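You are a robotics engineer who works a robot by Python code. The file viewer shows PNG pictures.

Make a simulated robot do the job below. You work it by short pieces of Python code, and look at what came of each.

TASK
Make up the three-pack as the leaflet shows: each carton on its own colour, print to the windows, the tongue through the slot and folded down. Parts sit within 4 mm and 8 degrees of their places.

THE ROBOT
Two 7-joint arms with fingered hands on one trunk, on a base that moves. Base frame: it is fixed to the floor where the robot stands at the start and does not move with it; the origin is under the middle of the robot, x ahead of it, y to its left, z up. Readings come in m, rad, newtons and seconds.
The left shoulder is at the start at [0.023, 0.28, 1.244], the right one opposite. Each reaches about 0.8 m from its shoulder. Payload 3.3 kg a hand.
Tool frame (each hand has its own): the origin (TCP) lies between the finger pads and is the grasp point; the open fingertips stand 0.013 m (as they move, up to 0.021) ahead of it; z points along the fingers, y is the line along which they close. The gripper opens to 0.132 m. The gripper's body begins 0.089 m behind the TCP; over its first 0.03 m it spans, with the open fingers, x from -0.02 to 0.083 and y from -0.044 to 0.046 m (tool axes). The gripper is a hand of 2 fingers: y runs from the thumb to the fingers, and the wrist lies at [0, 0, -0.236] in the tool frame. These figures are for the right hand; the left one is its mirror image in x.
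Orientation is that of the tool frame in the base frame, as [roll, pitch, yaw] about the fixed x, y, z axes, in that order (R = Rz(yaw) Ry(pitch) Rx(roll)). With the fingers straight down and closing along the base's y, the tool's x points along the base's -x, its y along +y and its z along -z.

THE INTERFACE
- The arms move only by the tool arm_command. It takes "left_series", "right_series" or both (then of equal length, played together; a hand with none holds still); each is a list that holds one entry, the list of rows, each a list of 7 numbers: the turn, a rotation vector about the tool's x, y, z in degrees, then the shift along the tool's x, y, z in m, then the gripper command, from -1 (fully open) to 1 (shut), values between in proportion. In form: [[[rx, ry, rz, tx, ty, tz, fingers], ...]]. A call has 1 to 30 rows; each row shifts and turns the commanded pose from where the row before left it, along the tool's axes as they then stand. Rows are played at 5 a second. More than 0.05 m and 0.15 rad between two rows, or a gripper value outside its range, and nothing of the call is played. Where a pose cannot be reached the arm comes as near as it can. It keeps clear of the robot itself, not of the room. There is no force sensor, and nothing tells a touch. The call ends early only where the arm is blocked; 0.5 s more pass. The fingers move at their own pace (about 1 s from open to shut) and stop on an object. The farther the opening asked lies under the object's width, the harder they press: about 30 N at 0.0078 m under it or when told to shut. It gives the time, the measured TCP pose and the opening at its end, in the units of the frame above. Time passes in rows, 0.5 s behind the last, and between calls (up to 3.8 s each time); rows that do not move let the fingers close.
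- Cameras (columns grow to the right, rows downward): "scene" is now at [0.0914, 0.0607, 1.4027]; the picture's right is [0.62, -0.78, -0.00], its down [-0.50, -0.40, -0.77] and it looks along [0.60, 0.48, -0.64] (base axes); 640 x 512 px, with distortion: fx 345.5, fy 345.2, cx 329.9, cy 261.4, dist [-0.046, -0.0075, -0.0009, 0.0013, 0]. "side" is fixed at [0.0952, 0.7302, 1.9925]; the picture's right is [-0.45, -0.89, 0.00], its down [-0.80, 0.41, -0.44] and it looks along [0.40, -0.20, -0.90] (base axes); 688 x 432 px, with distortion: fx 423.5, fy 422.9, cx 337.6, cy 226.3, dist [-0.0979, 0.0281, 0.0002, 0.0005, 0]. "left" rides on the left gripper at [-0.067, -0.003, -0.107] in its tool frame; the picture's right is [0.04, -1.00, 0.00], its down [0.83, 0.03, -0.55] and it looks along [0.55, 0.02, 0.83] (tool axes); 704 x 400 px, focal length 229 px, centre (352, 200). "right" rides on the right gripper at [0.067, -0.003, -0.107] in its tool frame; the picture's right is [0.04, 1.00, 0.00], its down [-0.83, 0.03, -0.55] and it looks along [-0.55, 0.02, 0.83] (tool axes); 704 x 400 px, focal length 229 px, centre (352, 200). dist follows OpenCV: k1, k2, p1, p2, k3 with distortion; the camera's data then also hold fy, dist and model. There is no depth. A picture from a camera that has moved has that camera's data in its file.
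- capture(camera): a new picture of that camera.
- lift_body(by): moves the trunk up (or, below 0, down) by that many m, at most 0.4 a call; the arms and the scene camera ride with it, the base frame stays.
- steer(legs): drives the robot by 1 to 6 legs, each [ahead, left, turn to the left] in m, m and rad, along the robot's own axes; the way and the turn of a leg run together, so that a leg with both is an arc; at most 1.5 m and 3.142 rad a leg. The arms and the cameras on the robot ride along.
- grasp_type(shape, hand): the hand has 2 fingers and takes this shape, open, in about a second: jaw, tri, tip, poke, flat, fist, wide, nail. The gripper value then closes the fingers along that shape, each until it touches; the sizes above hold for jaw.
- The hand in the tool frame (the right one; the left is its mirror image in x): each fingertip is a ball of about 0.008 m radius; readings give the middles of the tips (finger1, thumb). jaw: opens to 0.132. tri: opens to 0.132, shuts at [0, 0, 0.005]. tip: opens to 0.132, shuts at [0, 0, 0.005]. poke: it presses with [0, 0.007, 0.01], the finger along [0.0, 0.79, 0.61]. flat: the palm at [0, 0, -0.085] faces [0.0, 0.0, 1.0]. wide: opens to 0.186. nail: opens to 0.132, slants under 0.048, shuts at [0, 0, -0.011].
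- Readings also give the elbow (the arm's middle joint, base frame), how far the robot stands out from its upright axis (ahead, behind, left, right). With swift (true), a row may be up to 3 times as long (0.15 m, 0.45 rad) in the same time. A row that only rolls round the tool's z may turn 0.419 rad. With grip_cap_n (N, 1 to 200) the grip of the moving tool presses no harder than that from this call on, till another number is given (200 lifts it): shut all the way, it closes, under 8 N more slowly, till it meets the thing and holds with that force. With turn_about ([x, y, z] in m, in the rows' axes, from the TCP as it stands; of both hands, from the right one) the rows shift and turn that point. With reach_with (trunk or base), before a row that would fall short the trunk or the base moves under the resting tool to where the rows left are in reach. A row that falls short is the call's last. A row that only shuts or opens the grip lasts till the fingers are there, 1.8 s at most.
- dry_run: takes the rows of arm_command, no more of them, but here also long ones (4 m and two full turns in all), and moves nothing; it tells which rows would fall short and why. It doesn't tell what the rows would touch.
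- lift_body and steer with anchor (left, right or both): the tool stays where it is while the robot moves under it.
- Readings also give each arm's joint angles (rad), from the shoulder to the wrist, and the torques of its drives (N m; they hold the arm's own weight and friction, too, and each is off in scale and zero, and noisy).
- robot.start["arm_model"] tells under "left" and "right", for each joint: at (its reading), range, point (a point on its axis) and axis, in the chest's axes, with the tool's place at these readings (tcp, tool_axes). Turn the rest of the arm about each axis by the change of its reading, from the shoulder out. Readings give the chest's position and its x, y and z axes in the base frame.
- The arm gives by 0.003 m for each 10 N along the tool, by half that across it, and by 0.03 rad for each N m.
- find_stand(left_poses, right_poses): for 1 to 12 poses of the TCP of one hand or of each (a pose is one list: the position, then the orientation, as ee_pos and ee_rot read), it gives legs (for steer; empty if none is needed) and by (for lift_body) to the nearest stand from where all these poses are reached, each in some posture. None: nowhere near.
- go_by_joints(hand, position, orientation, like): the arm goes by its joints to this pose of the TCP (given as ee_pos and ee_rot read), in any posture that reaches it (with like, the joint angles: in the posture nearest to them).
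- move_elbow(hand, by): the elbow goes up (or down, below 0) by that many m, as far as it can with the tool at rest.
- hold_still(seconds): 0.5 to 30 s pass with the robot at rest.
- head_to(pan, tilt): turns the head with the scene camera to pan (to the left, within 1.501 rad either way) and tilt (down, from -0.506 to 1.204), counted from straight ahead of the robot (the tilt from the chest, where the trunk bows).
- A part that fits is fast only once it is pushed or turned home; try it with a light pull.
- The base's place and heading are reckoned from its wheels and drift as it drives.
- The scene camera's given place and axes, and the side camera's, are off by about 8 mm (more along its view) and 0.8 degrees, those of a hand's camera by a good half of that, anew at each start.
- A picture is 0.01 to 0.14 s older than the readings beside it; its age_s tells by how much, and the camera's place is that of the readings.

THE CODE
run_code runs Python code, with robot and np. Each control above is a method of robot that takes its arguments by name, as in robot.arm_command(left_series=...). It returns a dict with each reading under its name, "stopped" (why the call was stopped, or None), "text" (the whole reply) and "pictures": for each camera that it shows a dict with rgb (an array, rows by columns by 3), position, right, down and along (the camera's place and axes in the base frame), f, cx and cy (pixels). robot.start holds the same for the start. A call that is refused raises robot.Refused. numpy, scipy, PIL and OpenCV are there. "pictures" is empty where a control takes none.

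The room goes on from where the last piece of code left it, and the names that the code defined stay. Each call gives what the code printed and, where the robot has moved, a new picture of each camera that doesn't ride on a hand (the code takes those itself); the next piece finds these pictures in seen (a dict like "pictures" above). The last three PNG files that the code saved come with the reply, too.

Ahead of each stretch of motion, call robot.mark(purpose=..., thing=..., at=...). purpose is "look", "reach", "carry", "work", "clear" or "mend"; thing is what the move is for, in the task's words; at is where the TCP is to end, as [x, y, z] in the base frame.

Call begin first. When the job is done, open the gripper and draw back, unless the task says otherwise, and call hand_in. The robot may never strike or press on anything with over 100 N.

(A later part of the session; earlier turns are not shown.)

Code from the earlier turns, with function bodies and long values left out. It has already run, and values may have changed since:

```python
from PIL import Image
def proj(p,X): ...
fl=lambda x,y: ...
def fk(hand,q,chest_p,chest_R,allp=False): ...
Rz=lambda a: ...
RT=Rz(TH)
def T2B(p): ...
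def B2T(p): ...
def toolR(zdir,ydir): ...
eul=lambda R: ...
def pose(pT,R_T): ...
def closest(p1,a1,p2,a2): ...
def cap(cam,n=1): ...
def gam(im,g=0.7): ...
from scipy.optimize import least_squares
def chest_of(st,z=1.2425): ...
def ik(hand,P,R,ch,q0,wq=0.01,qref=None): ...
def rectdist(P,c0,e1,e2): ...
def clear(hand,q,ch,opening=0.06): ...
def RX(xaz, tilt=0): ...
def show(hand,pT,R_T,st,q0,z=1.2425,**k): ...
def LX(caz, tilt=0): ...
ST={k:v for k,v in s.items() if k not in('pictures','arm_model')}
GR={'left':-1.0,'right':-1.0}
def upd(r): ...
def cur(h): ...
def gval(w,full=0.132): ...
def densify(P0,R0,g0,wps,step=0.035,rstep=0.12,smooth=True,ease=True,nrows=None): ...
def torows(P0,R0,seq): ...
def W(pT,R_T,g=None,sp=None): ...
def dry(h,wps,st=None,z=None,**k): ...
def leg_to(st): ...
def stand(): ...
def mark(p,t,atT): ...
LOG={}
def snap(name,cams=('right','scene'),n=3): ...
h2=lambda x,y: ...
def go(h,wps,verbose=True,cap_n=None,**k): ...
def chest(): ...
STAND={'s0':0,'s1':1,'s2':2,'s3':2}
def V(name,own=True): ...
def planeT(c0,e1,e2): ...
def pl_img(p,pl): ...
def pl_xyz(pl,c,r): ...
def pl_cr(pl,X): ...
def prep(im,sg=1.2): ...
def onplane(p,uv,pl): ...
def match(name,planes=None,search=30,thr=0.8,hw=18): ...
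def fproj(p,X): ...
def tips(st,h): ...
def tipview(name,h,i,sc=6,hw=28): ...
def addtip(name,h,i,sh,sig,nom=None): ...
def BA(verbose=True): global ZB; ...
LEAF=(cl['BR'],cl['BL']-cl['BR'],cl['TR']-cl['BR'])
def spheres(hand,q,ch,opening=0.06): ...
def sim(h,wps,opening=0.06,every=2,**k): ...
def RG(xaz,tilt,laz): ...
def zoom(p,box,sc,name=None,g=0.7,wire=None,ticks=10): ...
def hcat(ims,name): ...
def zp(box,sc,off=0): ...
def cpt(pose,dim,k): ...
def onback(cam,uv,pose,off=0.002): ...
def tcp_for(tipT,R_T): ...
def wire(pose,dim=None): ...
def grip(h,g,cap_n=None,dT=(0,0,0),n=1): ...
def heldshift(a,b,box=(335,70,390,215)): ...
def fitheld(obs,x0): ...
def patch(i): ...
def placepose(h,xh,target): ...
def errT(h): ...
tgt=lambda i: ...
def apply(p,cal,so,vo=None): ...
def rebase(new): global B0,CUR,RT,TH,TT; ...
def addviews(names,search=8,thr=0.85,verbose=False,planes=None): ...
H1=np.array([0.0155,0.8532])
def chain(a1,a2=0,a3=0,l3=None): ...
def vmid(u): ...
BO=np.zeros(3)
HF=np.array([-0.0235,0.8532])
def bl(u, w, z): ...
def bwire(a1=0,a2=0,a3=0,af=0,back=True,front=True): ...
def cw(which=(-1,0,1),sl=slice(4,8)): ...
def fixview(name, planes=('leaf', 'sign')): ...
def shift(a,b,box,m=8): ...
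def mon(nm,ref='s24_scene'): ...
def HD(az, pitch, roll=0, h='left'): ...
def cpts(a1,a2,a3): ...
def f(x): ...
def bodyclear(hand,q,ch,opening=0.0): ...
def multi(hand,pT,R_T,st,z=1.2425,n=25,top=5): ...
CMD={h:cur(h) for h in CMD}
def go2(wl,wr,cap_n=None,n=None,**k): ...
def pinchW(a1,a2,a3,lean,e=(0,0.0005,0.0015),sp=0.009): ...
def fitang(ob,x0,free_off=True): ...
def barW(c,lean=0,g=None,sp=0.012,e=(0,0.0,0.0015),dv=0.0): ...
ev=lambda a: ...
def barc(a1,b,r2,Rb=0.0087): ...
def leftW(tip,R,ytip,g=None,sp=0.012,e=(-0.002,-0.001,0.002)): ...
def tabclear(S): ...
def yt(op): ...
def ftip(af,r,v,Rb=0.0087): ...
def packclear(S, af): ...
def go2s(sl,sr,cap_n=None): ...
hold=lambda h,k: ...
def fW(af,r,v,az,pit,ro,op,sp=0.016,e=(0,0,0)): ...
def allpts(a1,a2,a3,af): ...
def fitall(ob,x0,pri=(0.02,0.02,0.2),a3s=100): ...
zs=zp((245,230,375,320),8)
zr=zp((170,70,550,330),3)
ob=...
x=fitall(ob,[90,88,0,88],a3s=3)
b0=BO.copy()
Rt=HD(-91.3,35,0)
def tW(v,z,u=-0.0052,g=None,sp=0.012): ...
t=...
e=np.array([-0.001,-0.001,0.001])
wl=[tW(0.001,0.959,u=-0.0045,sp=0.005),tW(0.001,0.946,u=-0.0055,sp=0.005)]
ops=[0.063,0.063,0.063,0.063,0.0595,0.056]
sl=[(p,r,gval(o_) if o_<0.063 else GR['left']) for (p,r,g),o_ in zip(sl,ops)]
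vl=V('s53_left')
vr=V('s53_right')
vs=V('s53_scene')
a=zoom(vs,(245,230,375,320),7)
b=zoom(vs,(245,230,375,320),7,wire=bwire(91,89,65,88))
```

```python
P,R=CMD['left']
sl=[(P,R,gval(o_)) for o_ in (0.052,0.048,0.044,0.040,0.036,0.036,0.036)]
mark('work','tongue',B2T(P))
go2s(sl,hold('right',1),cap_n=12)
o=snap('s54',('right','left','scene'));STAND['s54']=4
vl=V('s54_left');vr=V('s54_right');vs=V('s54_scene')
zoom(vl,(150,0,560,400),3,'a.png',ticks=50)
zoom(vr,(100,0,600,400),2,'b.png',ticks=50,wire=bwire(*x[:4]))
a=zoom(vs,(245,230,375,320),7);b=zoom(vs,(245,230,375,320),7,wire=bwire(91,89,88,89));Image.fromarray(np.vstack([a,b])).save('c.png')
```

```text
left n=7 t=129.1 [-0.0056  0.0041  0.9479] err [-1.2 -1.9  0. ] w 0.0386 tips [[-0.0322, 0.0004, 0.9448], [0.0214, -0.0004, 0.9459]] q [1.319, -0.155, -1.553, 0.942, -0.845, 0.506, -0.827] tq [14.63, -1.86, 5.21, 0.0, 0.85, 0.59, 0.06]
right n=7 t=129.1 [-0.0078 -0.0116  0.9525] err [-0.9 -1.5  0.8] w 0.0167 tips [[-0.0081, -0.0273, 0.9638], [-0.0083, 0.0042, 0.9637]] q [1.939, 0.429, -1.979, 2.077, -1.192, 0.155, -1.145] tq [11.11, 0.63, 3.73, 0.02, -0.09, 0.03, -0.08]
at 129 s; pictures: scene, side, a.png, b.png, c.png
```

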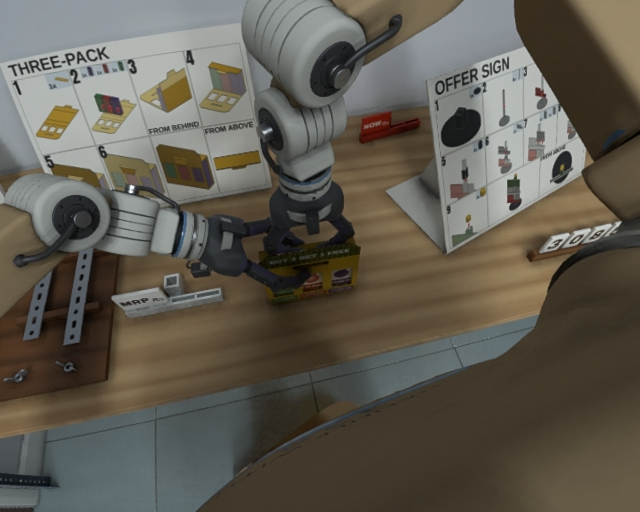

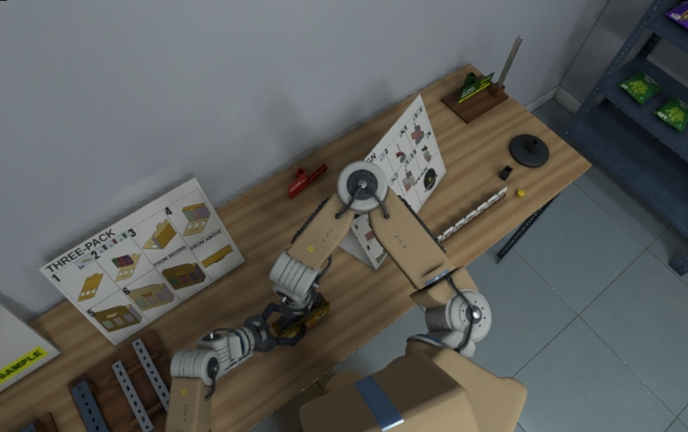

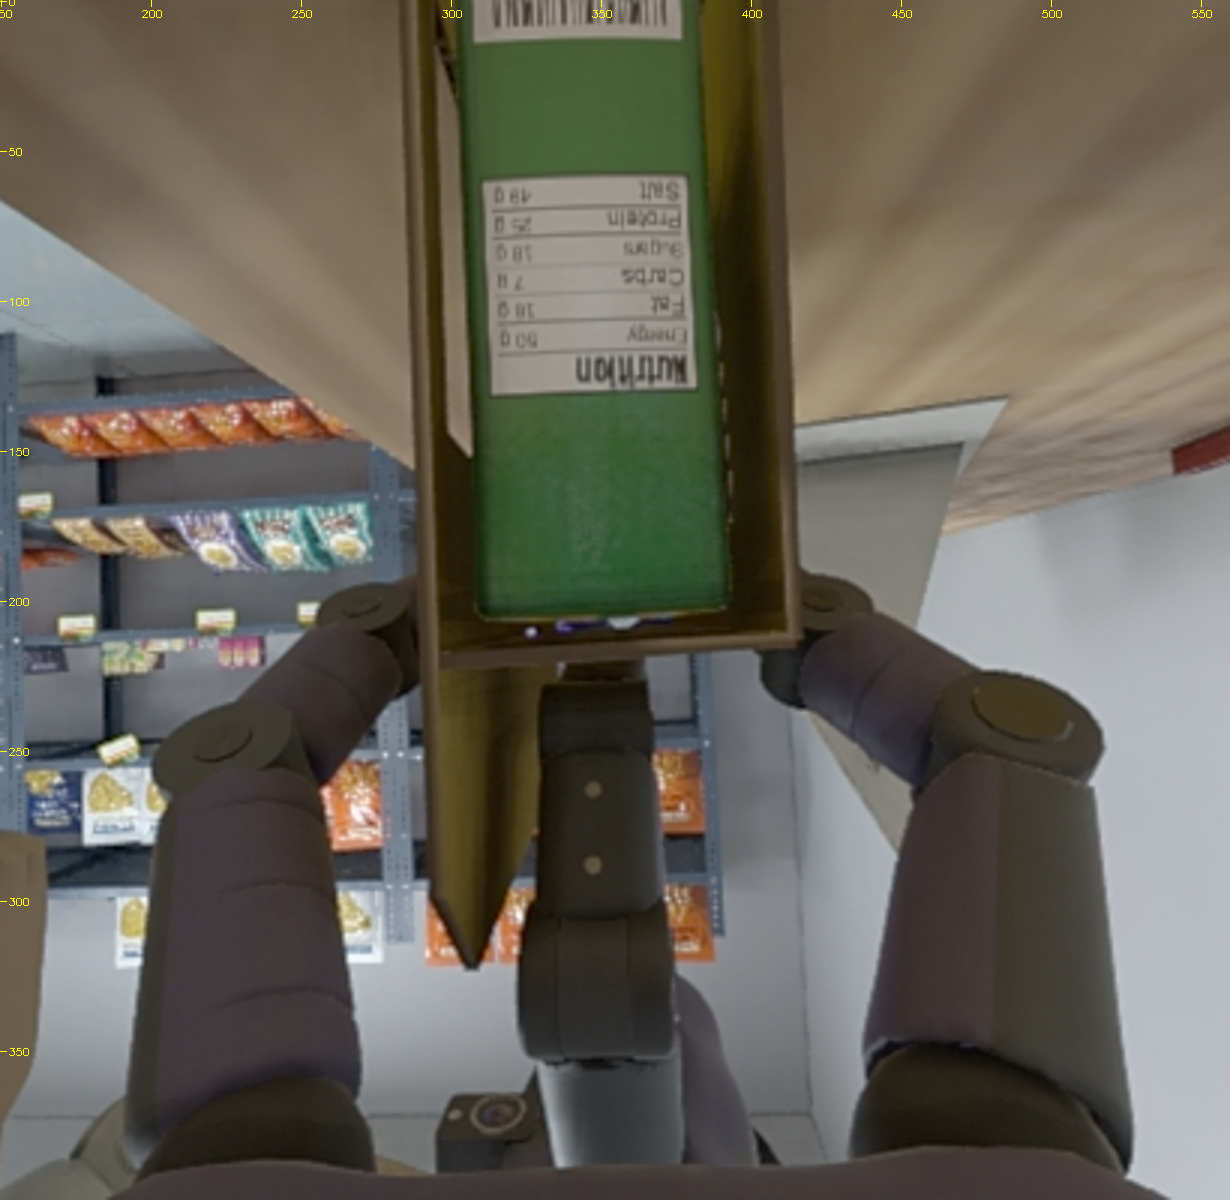

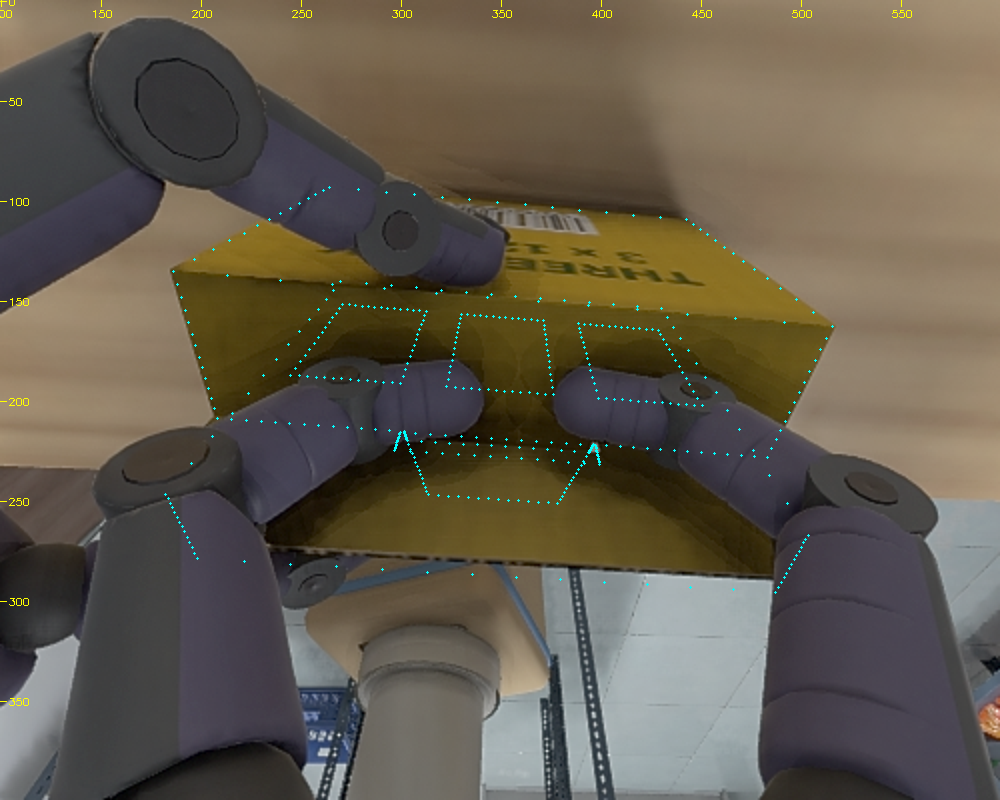

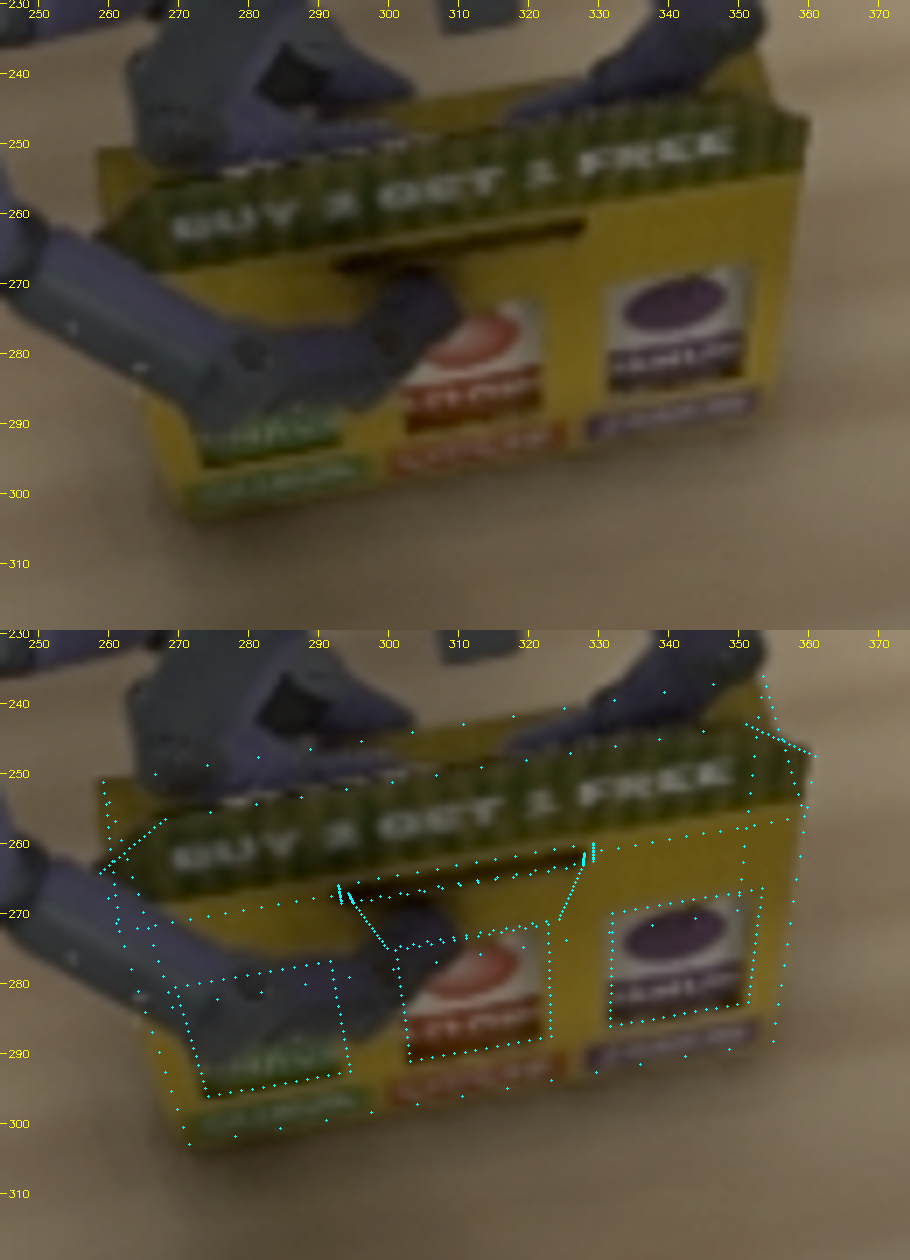

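```python
P,R=CMD['left']
sl=[(P,R,gval(o_)) for o_ in (0.044,0.052,0.062,0.072)]
mark('clear','tongue',B2T(P))
go2s(sl,hold('right',1))
o=snap('s55',('right','left','scene'));STAND['s55']=4
vl=V('s55_left');vr=V('s55_right');vs=V('s55_scene')
zoom(vl,(150,0,560,400),3,'a.png',ticks=50)
zoom(vr,(100,0,600,400),2,'b.png',ticks=50,wire=bwire(*x[:4]))
a=zoom(vs,(245,230,375,320),7);b=zoom(vs,(245,230,375,320),7,wire=bwire(91,89,88,89));Image.fromarray(np.vstack([a,b])).save('c.png')
```

```text
left n=4 t=131.1 [-0.0059  0.0042  0.9483] err [-1.5 -1.9  0.4] w 0.0719 tips [[-0.0511, 0.0006, 0.9448], [0.0375, -0.0008, 0.9461]] q [1.321, -0.155, -1.553, 0.941, -0.846, 0.508, -0.827] tq [14.38, -0.85, 4.6, -0.09, 0.87, 0.35, 0.02]
right n=4 t=131.1 [-0.0078 -0.0121  0.9525] err [-0.9 -2.   0.8] w 0.0165 tips [[-0.0081, -0.0278, 0.9638], [-0.0081, 0.0053, 0.9636]] q [1.939, 0.431, -1.979, 2.077, -1.194, 0.155, -1.147] tq [10.95, -0.31, 4.08, -0.4, 0.11, -0.07, -0.06]
at 131 s; pictures: scene, side, a.png, b.png, c.png
```

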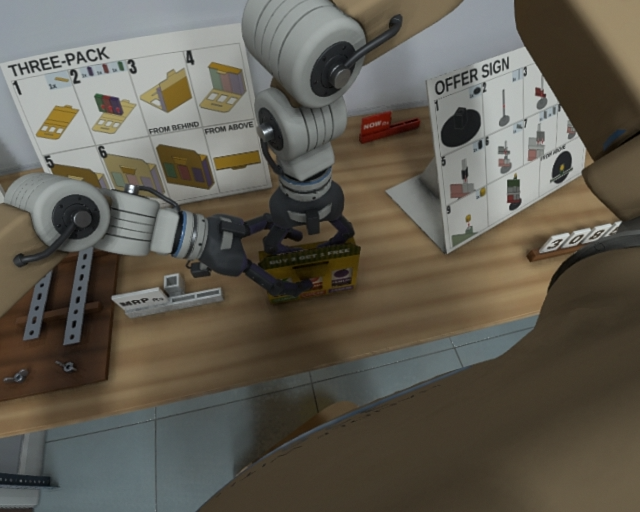

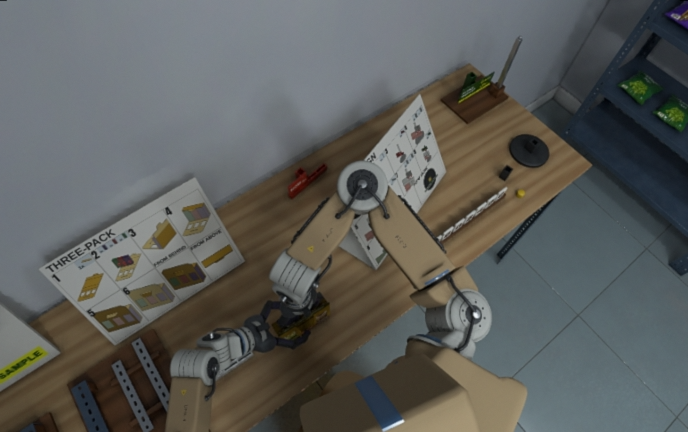

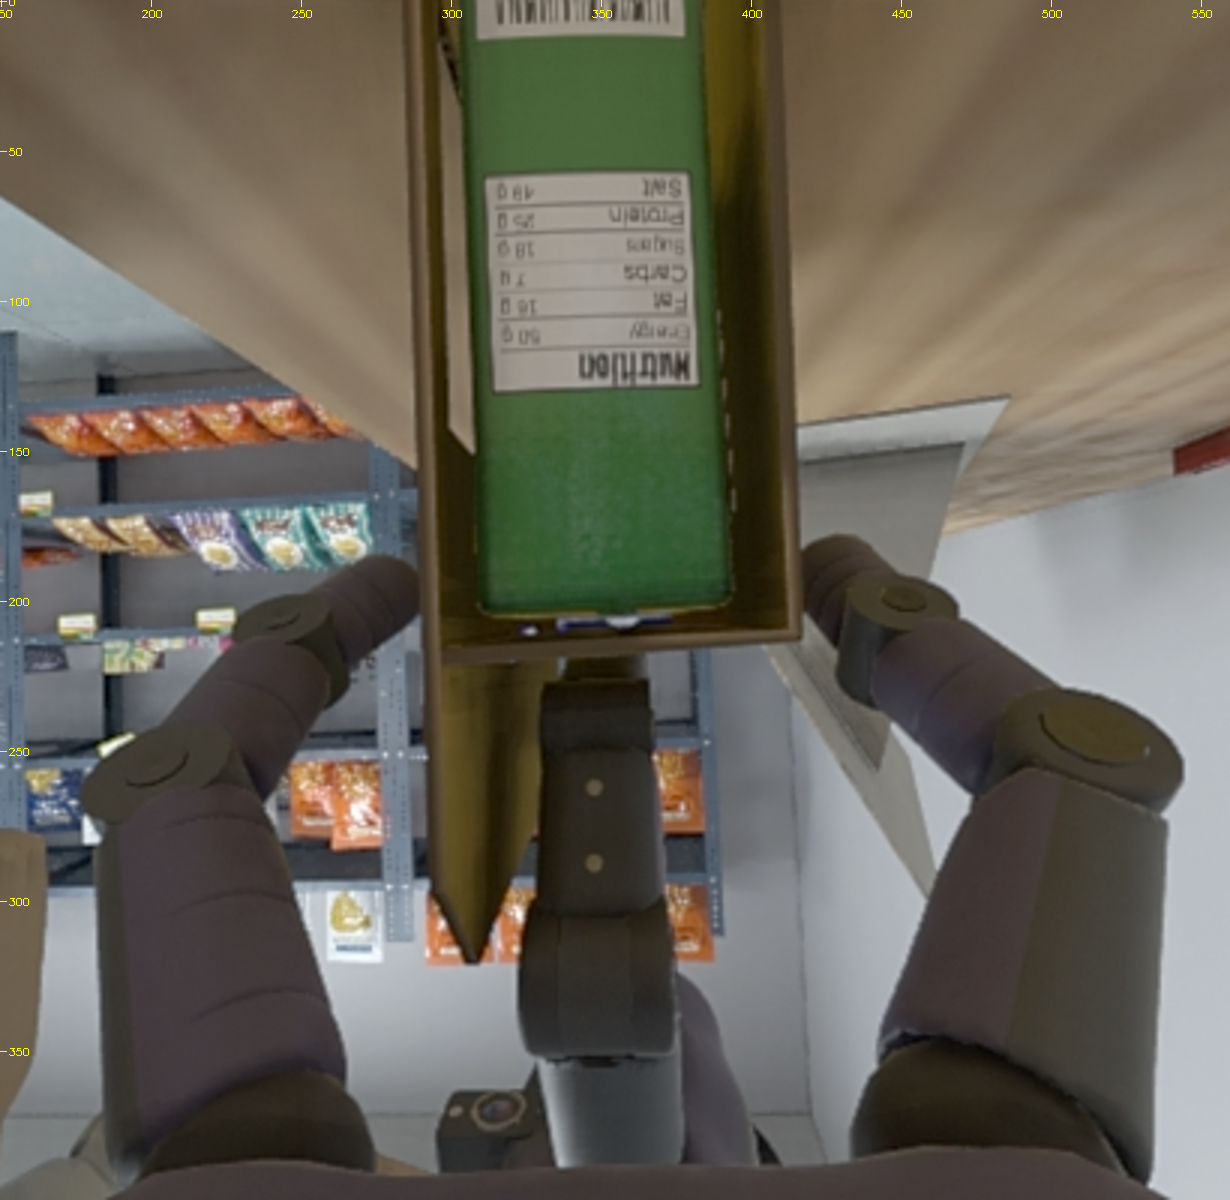

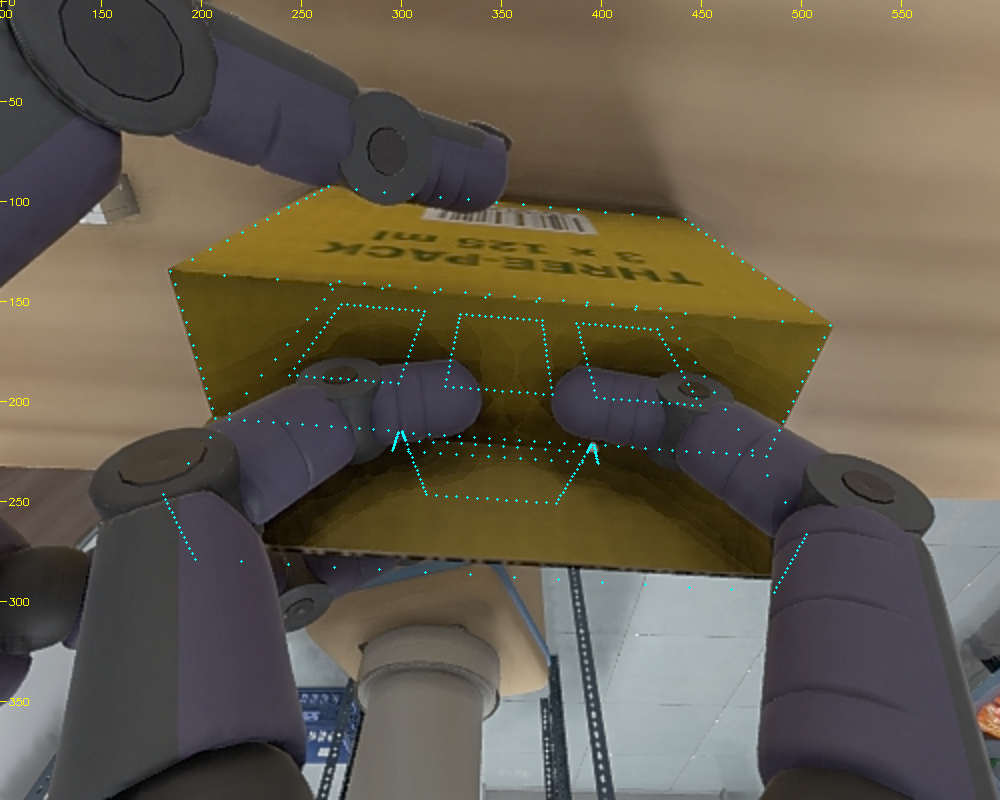

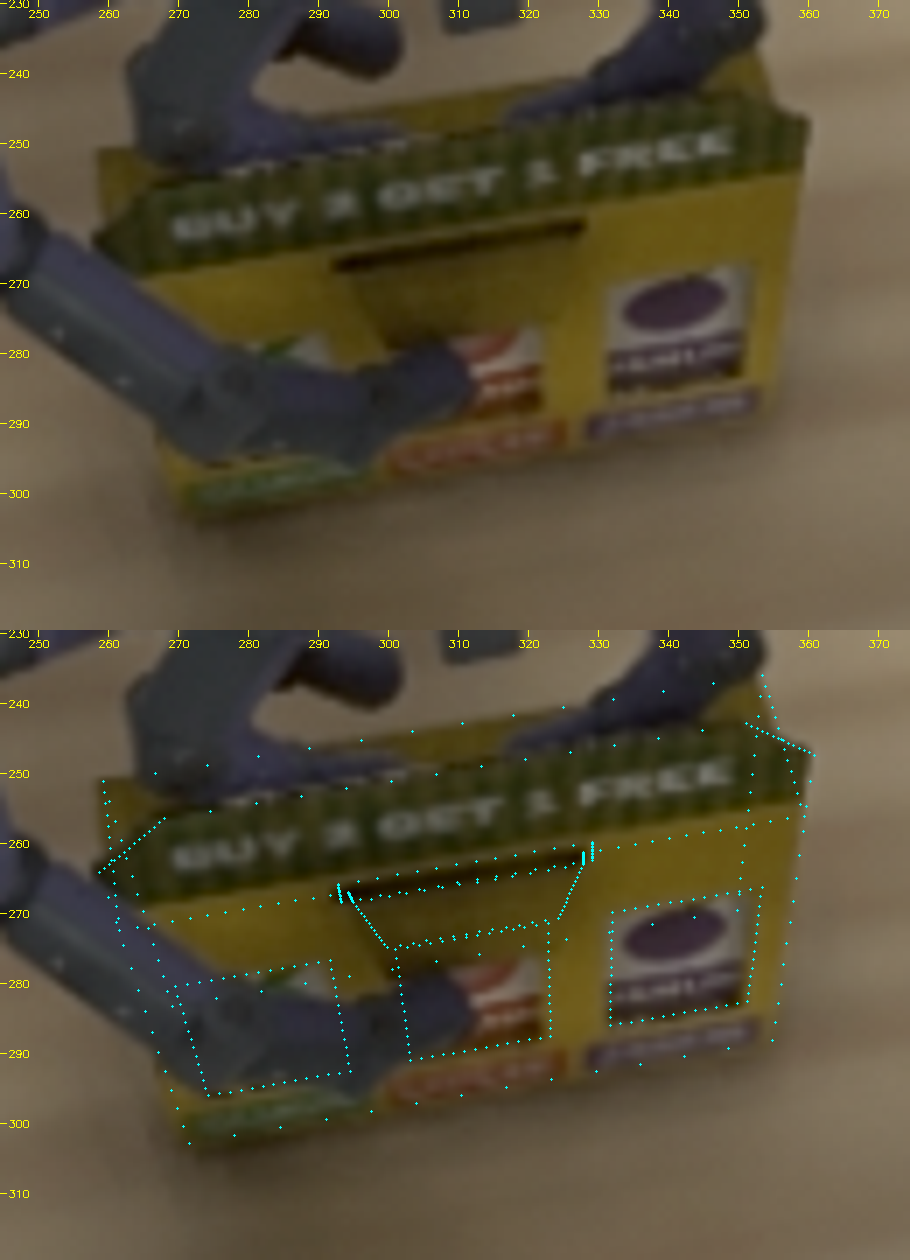

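```python
print([k for k in LOG])
print(LEAF)
for a3 in(20,30,40,50,60,70,80,90):
    c=cpts(91,89,a3);print(a3,proj(vs,c['tR']).round(1),proj(vs,c['kR']).round(1))
ims=[zoom(V(n),(300,255,340,285),14,g=0.55,ticks=5) for n in('s52_scene','s53_scene','s54_scene','s55_scene')]
Image.fromarray(np.vstack([np.hstack(ims[:2]),np.hstack(ims[2:])])).save('a.png')
hcat([zoom(V('s46_left'),(420,100,704,300),4,ticks=0)[::-1,::-1]],'b.png')
zoom(V('s48_scene'),(40,125,280,225),6,'c.png')
```

```text
['s1_right', 's1_scene', 's1_left', 's2_right', 's2_scene', 's2_left', 's3_right', 's3_scene', 's0_scene', 's0_left', 's0_right', 's0_side', 's4_right', 's4_side', 's5_right', 's6_right', 's7_right', 's8_right', 's8_scene', 's9_right', 's9_scene', 's10_right', 's10_scene', 's11_right', 's11_scene', 's12_right', 's13_right', 's13_scene', 's14_right', 's14_scene', 's15_right', 's15_scene', 's16_right', 's16_scene', 's17_right', 's17_scene', 's17_left', 's18_scene', 's19_right', 's19_scene', 's19_side', 's20_right', 's21_right', 's21_scene', 's22_right', 's22_scene', 's23_right', 's24_right', 's24_scene', 's25_right', 's25_scene', 's26_right', 's26_scene', 's27_right', 's27_scene', 's28_right', 's28_scene', 's29_right', 's29_scene', 's30_right', 's30_scene', 's30b_scene', 's31_right', 's31_scene', 's32_right', 's32_scene', 's32_side', 's33_right', 's33_scene', 's33_left', 's34_left', 's34_scene', 's34_right', 's35_left', 's35_scene', 's35_right', 's36_left', 's36_scene', 's36_right', 's37_right', 's38_left', 's38_scene', 's38_right', 's39_left', 's39_scene', 's39_right', 's40_left', 's40_right', 's41_left', 's41_scene', 's41_right', 's42_left', 's42_right', 's43_left', 's43_scene', 's43_right', 's44_left', 's44_scene', 's44_right', 's45_left', 's45_scene', 's45_right', 's46_right', 's46_left',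 's46_scene', 's46_side', 's47_right', 's47_left', 's47_scene', 's48_right', 's48_left', 's48_scene', 's49_right', 's49_left', 's49_scene', 's50_right', 's50_left', 's50_scene', 's51_right', 's51_left', 's51_scene', 's52_right', 's52_left', 's52_scene', 's53_right', 's53_left', 's53_scene', 's54_right', 's54_left', 's54_scene', 's55_right', 's55_left', 's55_scene']
(array([0.248 , 0.0234, 0.8576]), array([-0.0113,  0.4176, -0.0048]), array([0.1503, 0.0036, 0.2599]))
20 [[326.4 276.2]] [[327.7 262.9]]
30 [[326.2 276.4]] [[327.7 262.9]]
40 [[326.  276.2]] [[327.7 262.9]]
50 [[325.7 275.7]] [[327.7 262.9]]
60 [[325.4 274.8]] [[327.7 262.9]]
70 [[325.  273.5]] [[327.7 262.9]]
80 [[324.6 272. ]] [[327.7 262.9]]
90 [[324.2 270.3]] [[327.7 262.9]]
at 131 s; pictures: a.png, b.png, c.png
```

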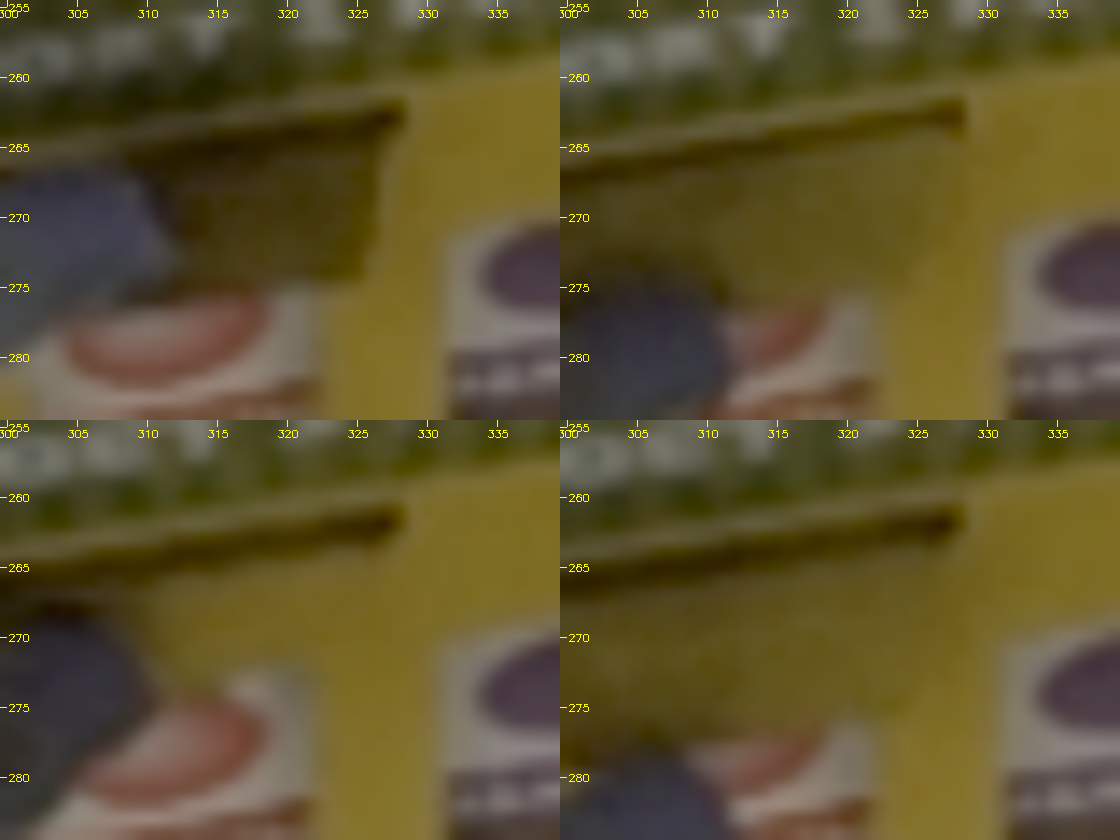

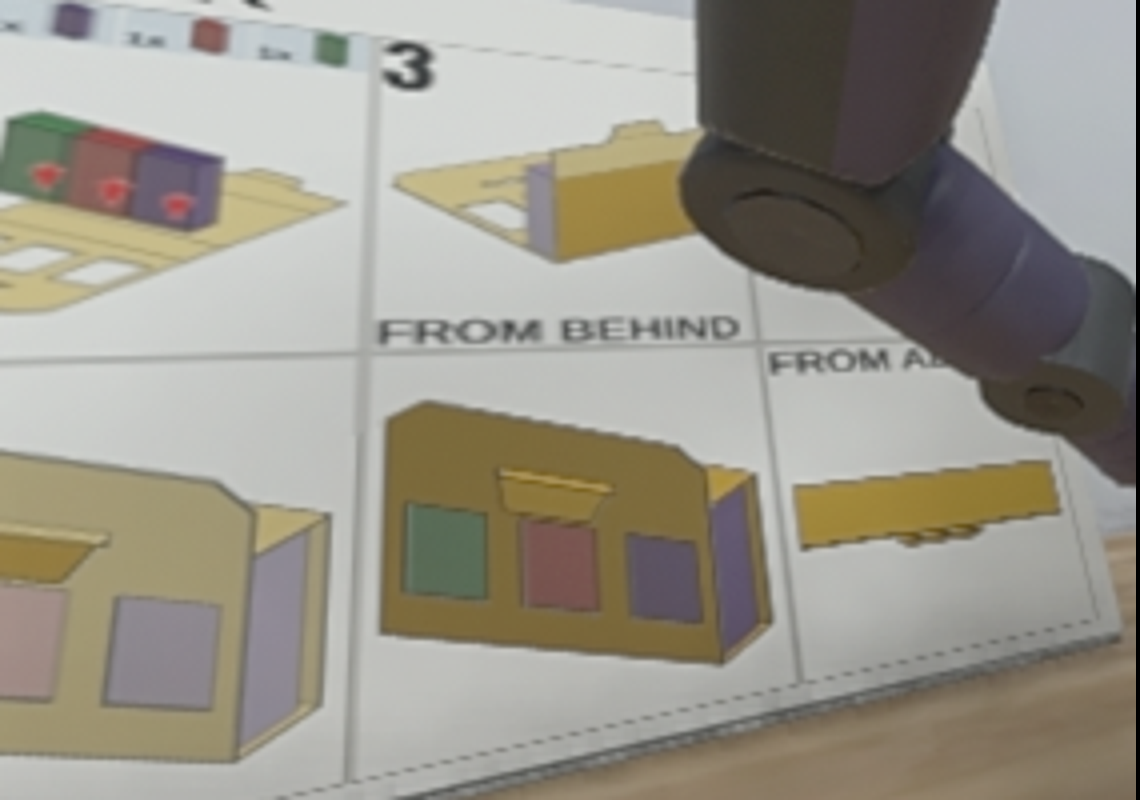

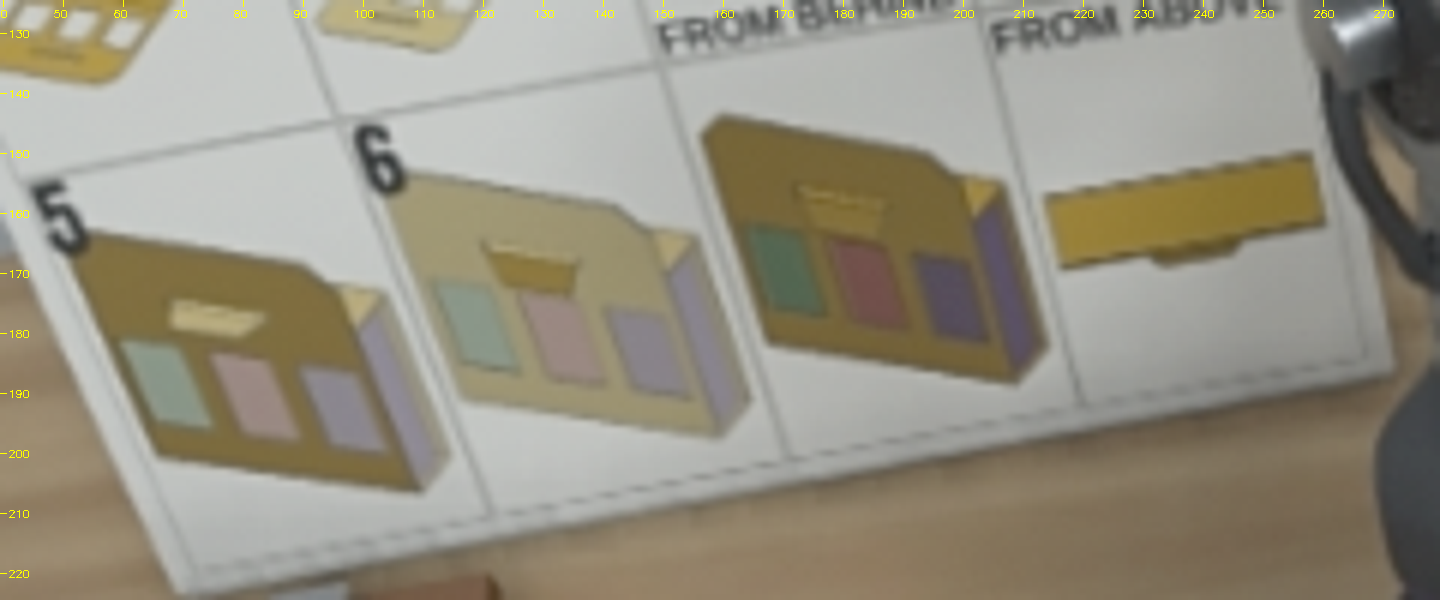

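```python
p=cap('scene',12);p['st']=LOG['s55_scene']['st'];LOG['s55b_scene']=p;STAND['s55b']=4
def edge(nm,xs,y0,y1,ch=2):
    im=LOG[nm]['rgb'].astype(float)[...,ch];out=[]
    for x_ in xs:
        c=im[y0:y1,x_];lo=c[:2].mean();g=np.diff(c);j=g.argmax();w=np.clip(g[max(j-2,0):j+3],0,None);ys=np.arange(max(j-2,0),max(j-2,0)+len(w))+0.5+y0
        out.append((w*ys).sum()/w.sum())
    return np.array(out)
xs=np.arange(314,322)
for nm,lid in(('s51_scene',178.5),('s52_scene',178.5),('s53_scene',179),('s54_scene',179),('s55_scene',179),('s55b_scene',179)):
    y=edge(nm,xs,268,281);v=V(nm)
    m=[]
    for a3 in(0,30,40,50,60,70,80,90):
        c=cpts(91,lid-91,a3);q=proj(v,np.array([c['tL'],c['tR']]));m.append(np.interp(xs,q[:,0],q[:,1]).mean())
    im=LOG[nm]['rgb'].astype(float)
    print(nm,y.round(1),y.mean().round(2),np.round(m,2),'shade',(im[267:271,318:323].mean()/im[262:266,333:345].mean()).round(3))
```

```text
s51_scene [276.3 276.3 276.1 279.4 278.8 278.  275.3 275.2] 276.92 [275.51 277.48 277.33 276.79 275.88 274.63 273.08 271.29] shade 0.436
s52_scene [276.3 276.1 276.  279.3 278.8 275.8 275.4 275.2] 276.6 [275.55 277.52 277.37 276.83 275.92 274.67 273.12 271.33] shade 0.291
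s53_scene [276.8 276.6 279.3 279.  278.5 276.1 275.7 275.5] 277.21 [275.73 277.64 277.47 276.91 275.98 274.71 273.15 271.35] shade 0.612
s54_scene [275.5 276.1 272.5 279.2 278.7 272.4 272.6 273.2] 275.03 [275.89 277.8  277.62 277.06 276.13 274.86 273.3  271.49] shade 0.861
s55_scene [277.  277.2 279.  279.1 278.4 277.2 276.3 276.3] 277.56 [275.74 277.65 277.48 276.92 275.99 274.72 273.16 271.36] shade 0.69
s55b_scene [277.1 277.2 279.  279.1 278.4 277.2 276.3 276.3] 277.58 [275.74 277.65 277.48 276.92 275.99 274.72 273.16 271.36] shade 0.691
at 131 s; pictures: none, as the robot has not moved
```

```python
P,R=CMD['right'];pT=B2T(P);Rr_=RT.T@R
wr=[W(pT+[0,-0.001,0.007],Rr_,sp=0.004),W(pT+[0.001,-0.018,0.026],Rr_,sp=0.015)]
mark('clear','lid',B2T(wr[-1][0]))
go('right',wr);print(ST['right_joint torques'])
o=snap('s56',('right','left','scene'),n=6);STAND['s56']=4
vl=V('s56_left');vr=V('s56_right');vs=V('s56_scene')
zoom(vl,(150,0,560,400),3,'a.png',ticks=50)
zoom(vr,(100,0,600,400),2,'b.png',ticks=50,wire=bwire(91,89,55,89.5))
a=zoom(vs,(245,230,375,320),7);b=zoom(vs,(245,230,375,320),7,wire=bwire(91,89,55,89.5));Image.fromarray(np.vstack([a,b])).save('c.png')
print(edge('s56_scene',xs,268,281).round(1))
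```

```text
right n=5 t=133.2 T [-0.0058 -0.0289  0.9791] err [ 0.1 -0.9  1.4] rot [ 0.15  0.   -0.11] w 0.0165 q [2.009, 0.497, -1.953, 2.14, -1.227, 0.216, -1.148] elbow [ 0.016 -0.222  1.344] chest [0.0062, 0.6674, 1.2427]
[12.16, -0.42, 4.8, -0.85, -0.09, 0.04, -0.04]
[277.4 277.  278.9 279.1 278.4 277.  276.4 276.3]
at 133 s; pictures: scene, side, a.png, b.png, c.png
```

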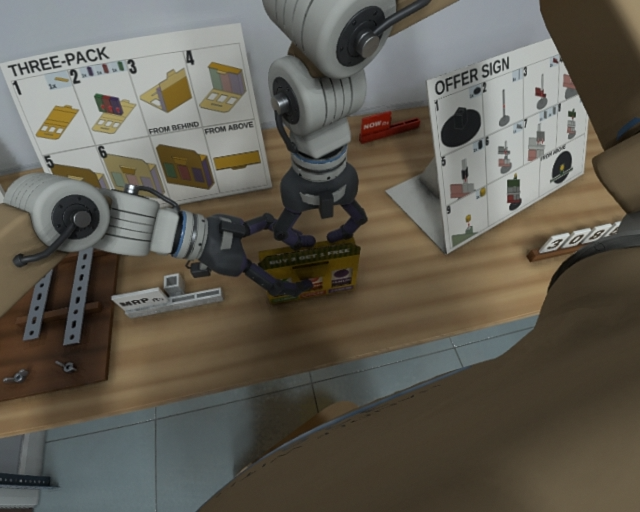

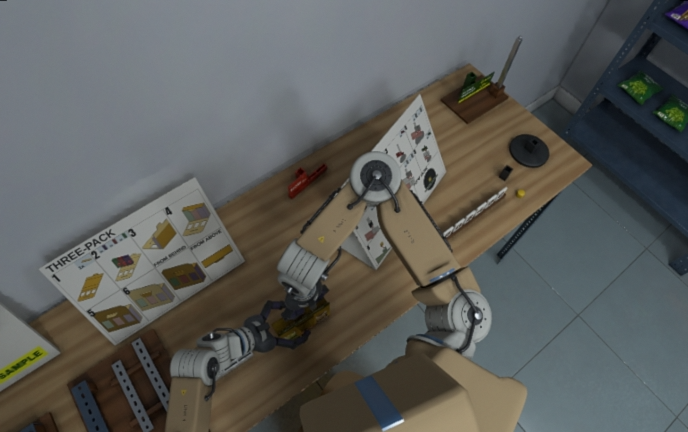

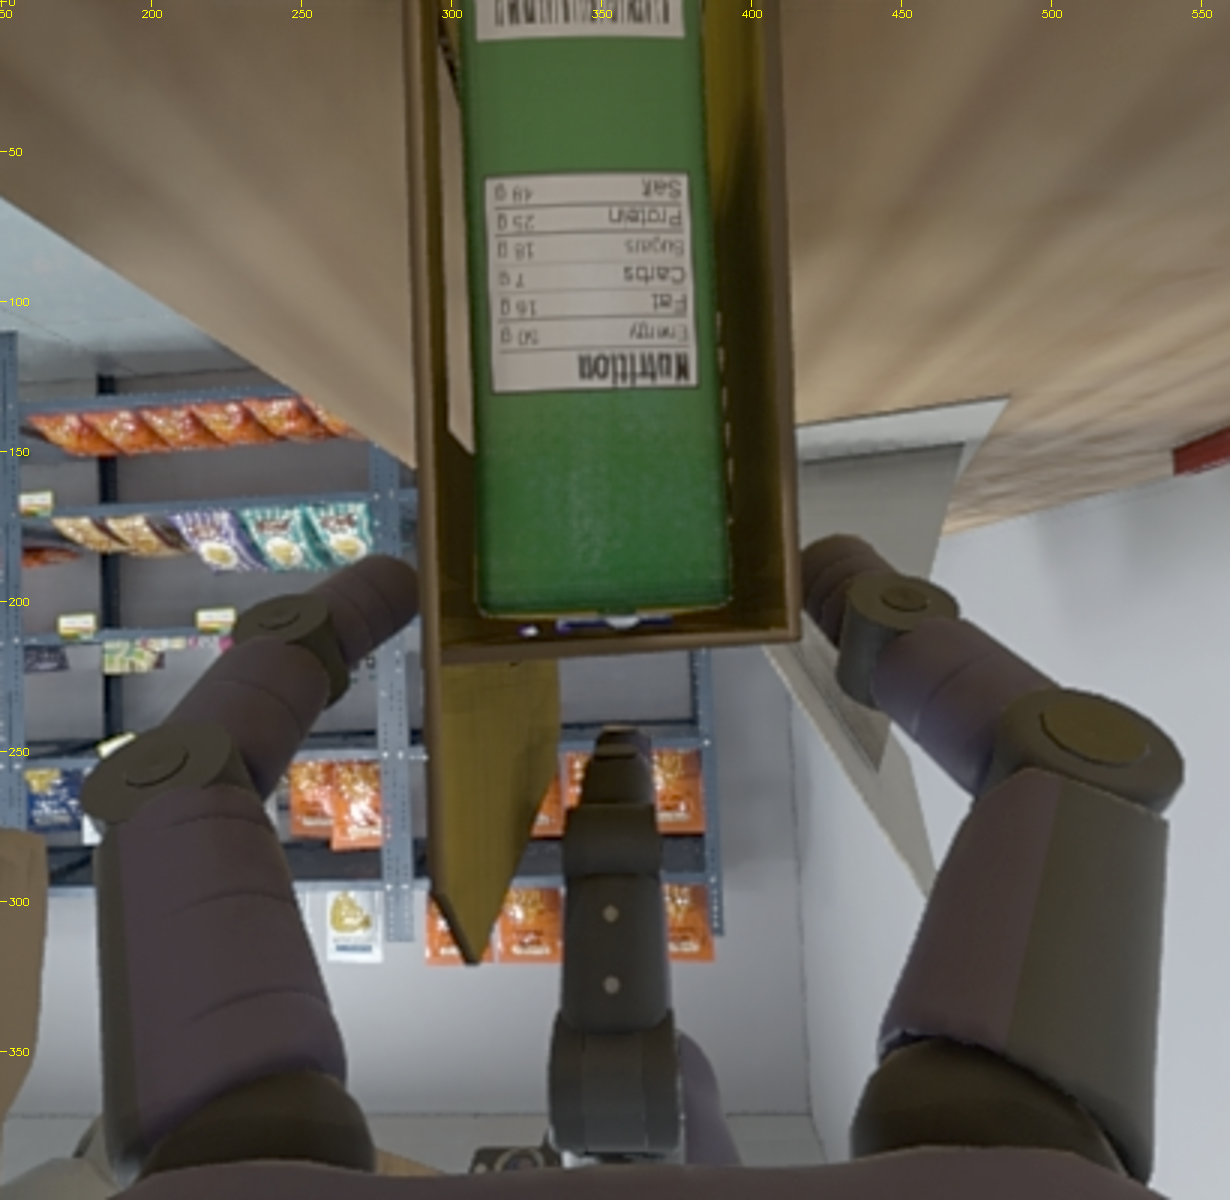

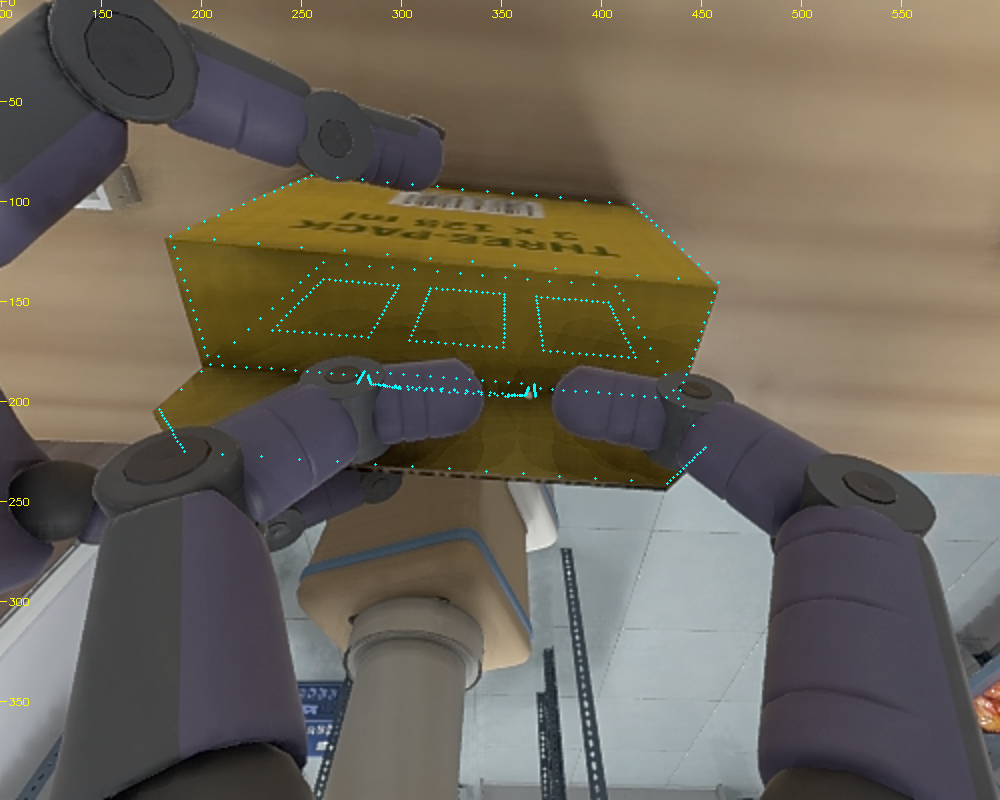

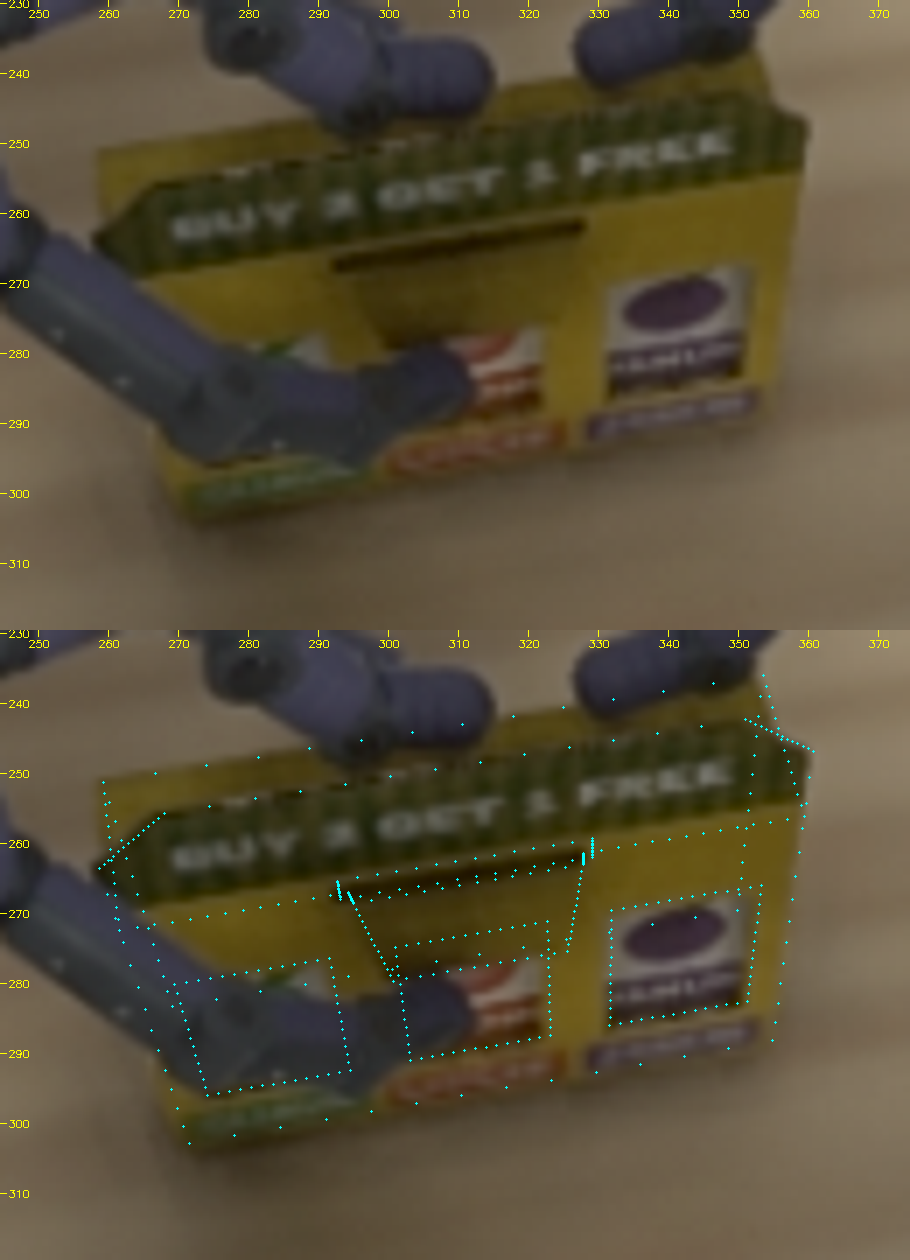

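```python
ch=chest();qr=np.array(ST['right_joint angles'])
for pT,tl in(((-0.0,-0.07,1.07),0),((-0.04,-0.08,1.07),0),((-0.06,-0.09,1.06),0),((-0.09,-0.09,1.06),0),((-0.05,-0.09,1.07),-15),((-0.07,-0.10,1.07),-25)):
    R_=RX(360.9,tl);q,ep,er=ik('right',T2B(pT),RT@R_,ch,qr)
    print(pT,tl,q.round(2),'%.3f'%ep,clear('right',q,ch,0.13),bodyclear('right',q,ch,0.13))
```

```text
(-0.0, -0.07, 1.07) 0 [ 2.26  0.64 -1.88  2.17 -1.36  0.5  -1.26] 0.000 {'sign': (0.132, 29), 'leaf': (0.312, 24), 'wall': (0.372, 23)} (0.118, 3)
(-0.04, -0.08, 1.07) 0 [ 2.3   0.67 -1.82  2.37 -1.31  0.53 -1.06] 0.000 {'sign': (0.156, 29), 'leaf': (0.347, 24), 'wall': (0.412, 23)} (0.096, 11)
(-0.06, -0.09, 1.06) 0 [ 2.31  0.69 -1.82  2.48 -1.27  0.51 -0.96] 0.000 {'sign': (0.164, 29), 'leaf': (0.361, 24), 'wall': (0.42, 5)} (0.077, 11)
(-0.09, -0.09, 1.06) 0 [ 2.82  0.31 -2.54  2.48 -0.5   0.54 -0.91] 0.009 {'sign': (0.187, 29), 'leaf': (0.376, 22), 'wall': (0.45, 23)} (0.068, 11)
(-0.05, -0.09, 1.07) -15 [ 2.89  0.18 -2.54  2.48 -0.53  0.41 -0.87] 0.016 {'sign': (0.158, 29), 'leaf': (0.345, 24), 'wall': (0.434, 23)} (0.057, 11)
(-0.07, -0.1, 1.07) -25 [ 2.94 -0.02 -2.43  2.48 -0.52  0.44 -0.68] 0.037 {'sign': (0.176, 29), 'leaf': (0.348, 24), 'wall': (0.457, 22)} (0.029, 11)
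at 133 s; pictures: none, as the robot has not moved
```

```python
P,R=CMD['left']
sl=[(P,R,gval(o_)) for o_ in (0.065,0.058,0.051,0.045,0.039,0.034,0.034,0.034)]
wr=[W((-0.007,-0.045,1.015),Rr_,gval(0.04),0.025),W((-0.02,-0.075,1.065),Rr_,-1,0.025)]
sr=densify(*CMD['right'],GR['right'],wr,nrows=6)
mark('work','tongue',B2T(P))
go2s(sl,sr,cap_n=18)
r=upd(robot.hold_still(seconds=6));print(ST['left_gripper_width'],B2T(tips(ST,'left')))
o=snap('s57',('right','left','scene'),n=6);STAND['s57']=4
vl=V('s57_left');vr=V('s57_right');vs=V('s57_scene')
zoom(vl,(150,0,560,400),2,'a.png',ticks=50)
zoom(vr,(100,0,600,400),2,'b.png',ticks=50,wire=bwire(91,89,90,89.5))
a=zoom(vs,(245,230,375,320),7,'c.png')
```

```text
left n=8 t=135.2 [-0.0056  0.0039  0.9477] err [-1.2 -2.1 -0.2] w 0.0412 tips [[-0.0318, 0.0012, 0.9454], [0.022, 0.0005, 0.9461]] q [1.319, -0.157, -1.555, 0.937, -0.845, 0.51, -0.831] tq [14.76, -2.09, 5.33, 0.31, 1.11, 0.6, 0.08]
right n=8 t=135.2 [-0.0203 -0.0776  1.0668] err [-0.3 -2.6  1.8] w 0.1316 tips [[-0.0194, -0.1521, 1.0615], [-0.022, -0.0026, 1.0624]] q [2.342, 0.66, -1.948, 2.3, -1.255, 0.504, -1.147] tq [9.15, -1.41, 4.01, -2.07, -0.01, -0.05, -0.08]
0.0408 [[-0.0318  0.0013  0.9456]
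 [ 0.0213 -0.0004  0.9456]]
at 141 s; pictures: scene, side, a.png, b.png, c.png
```

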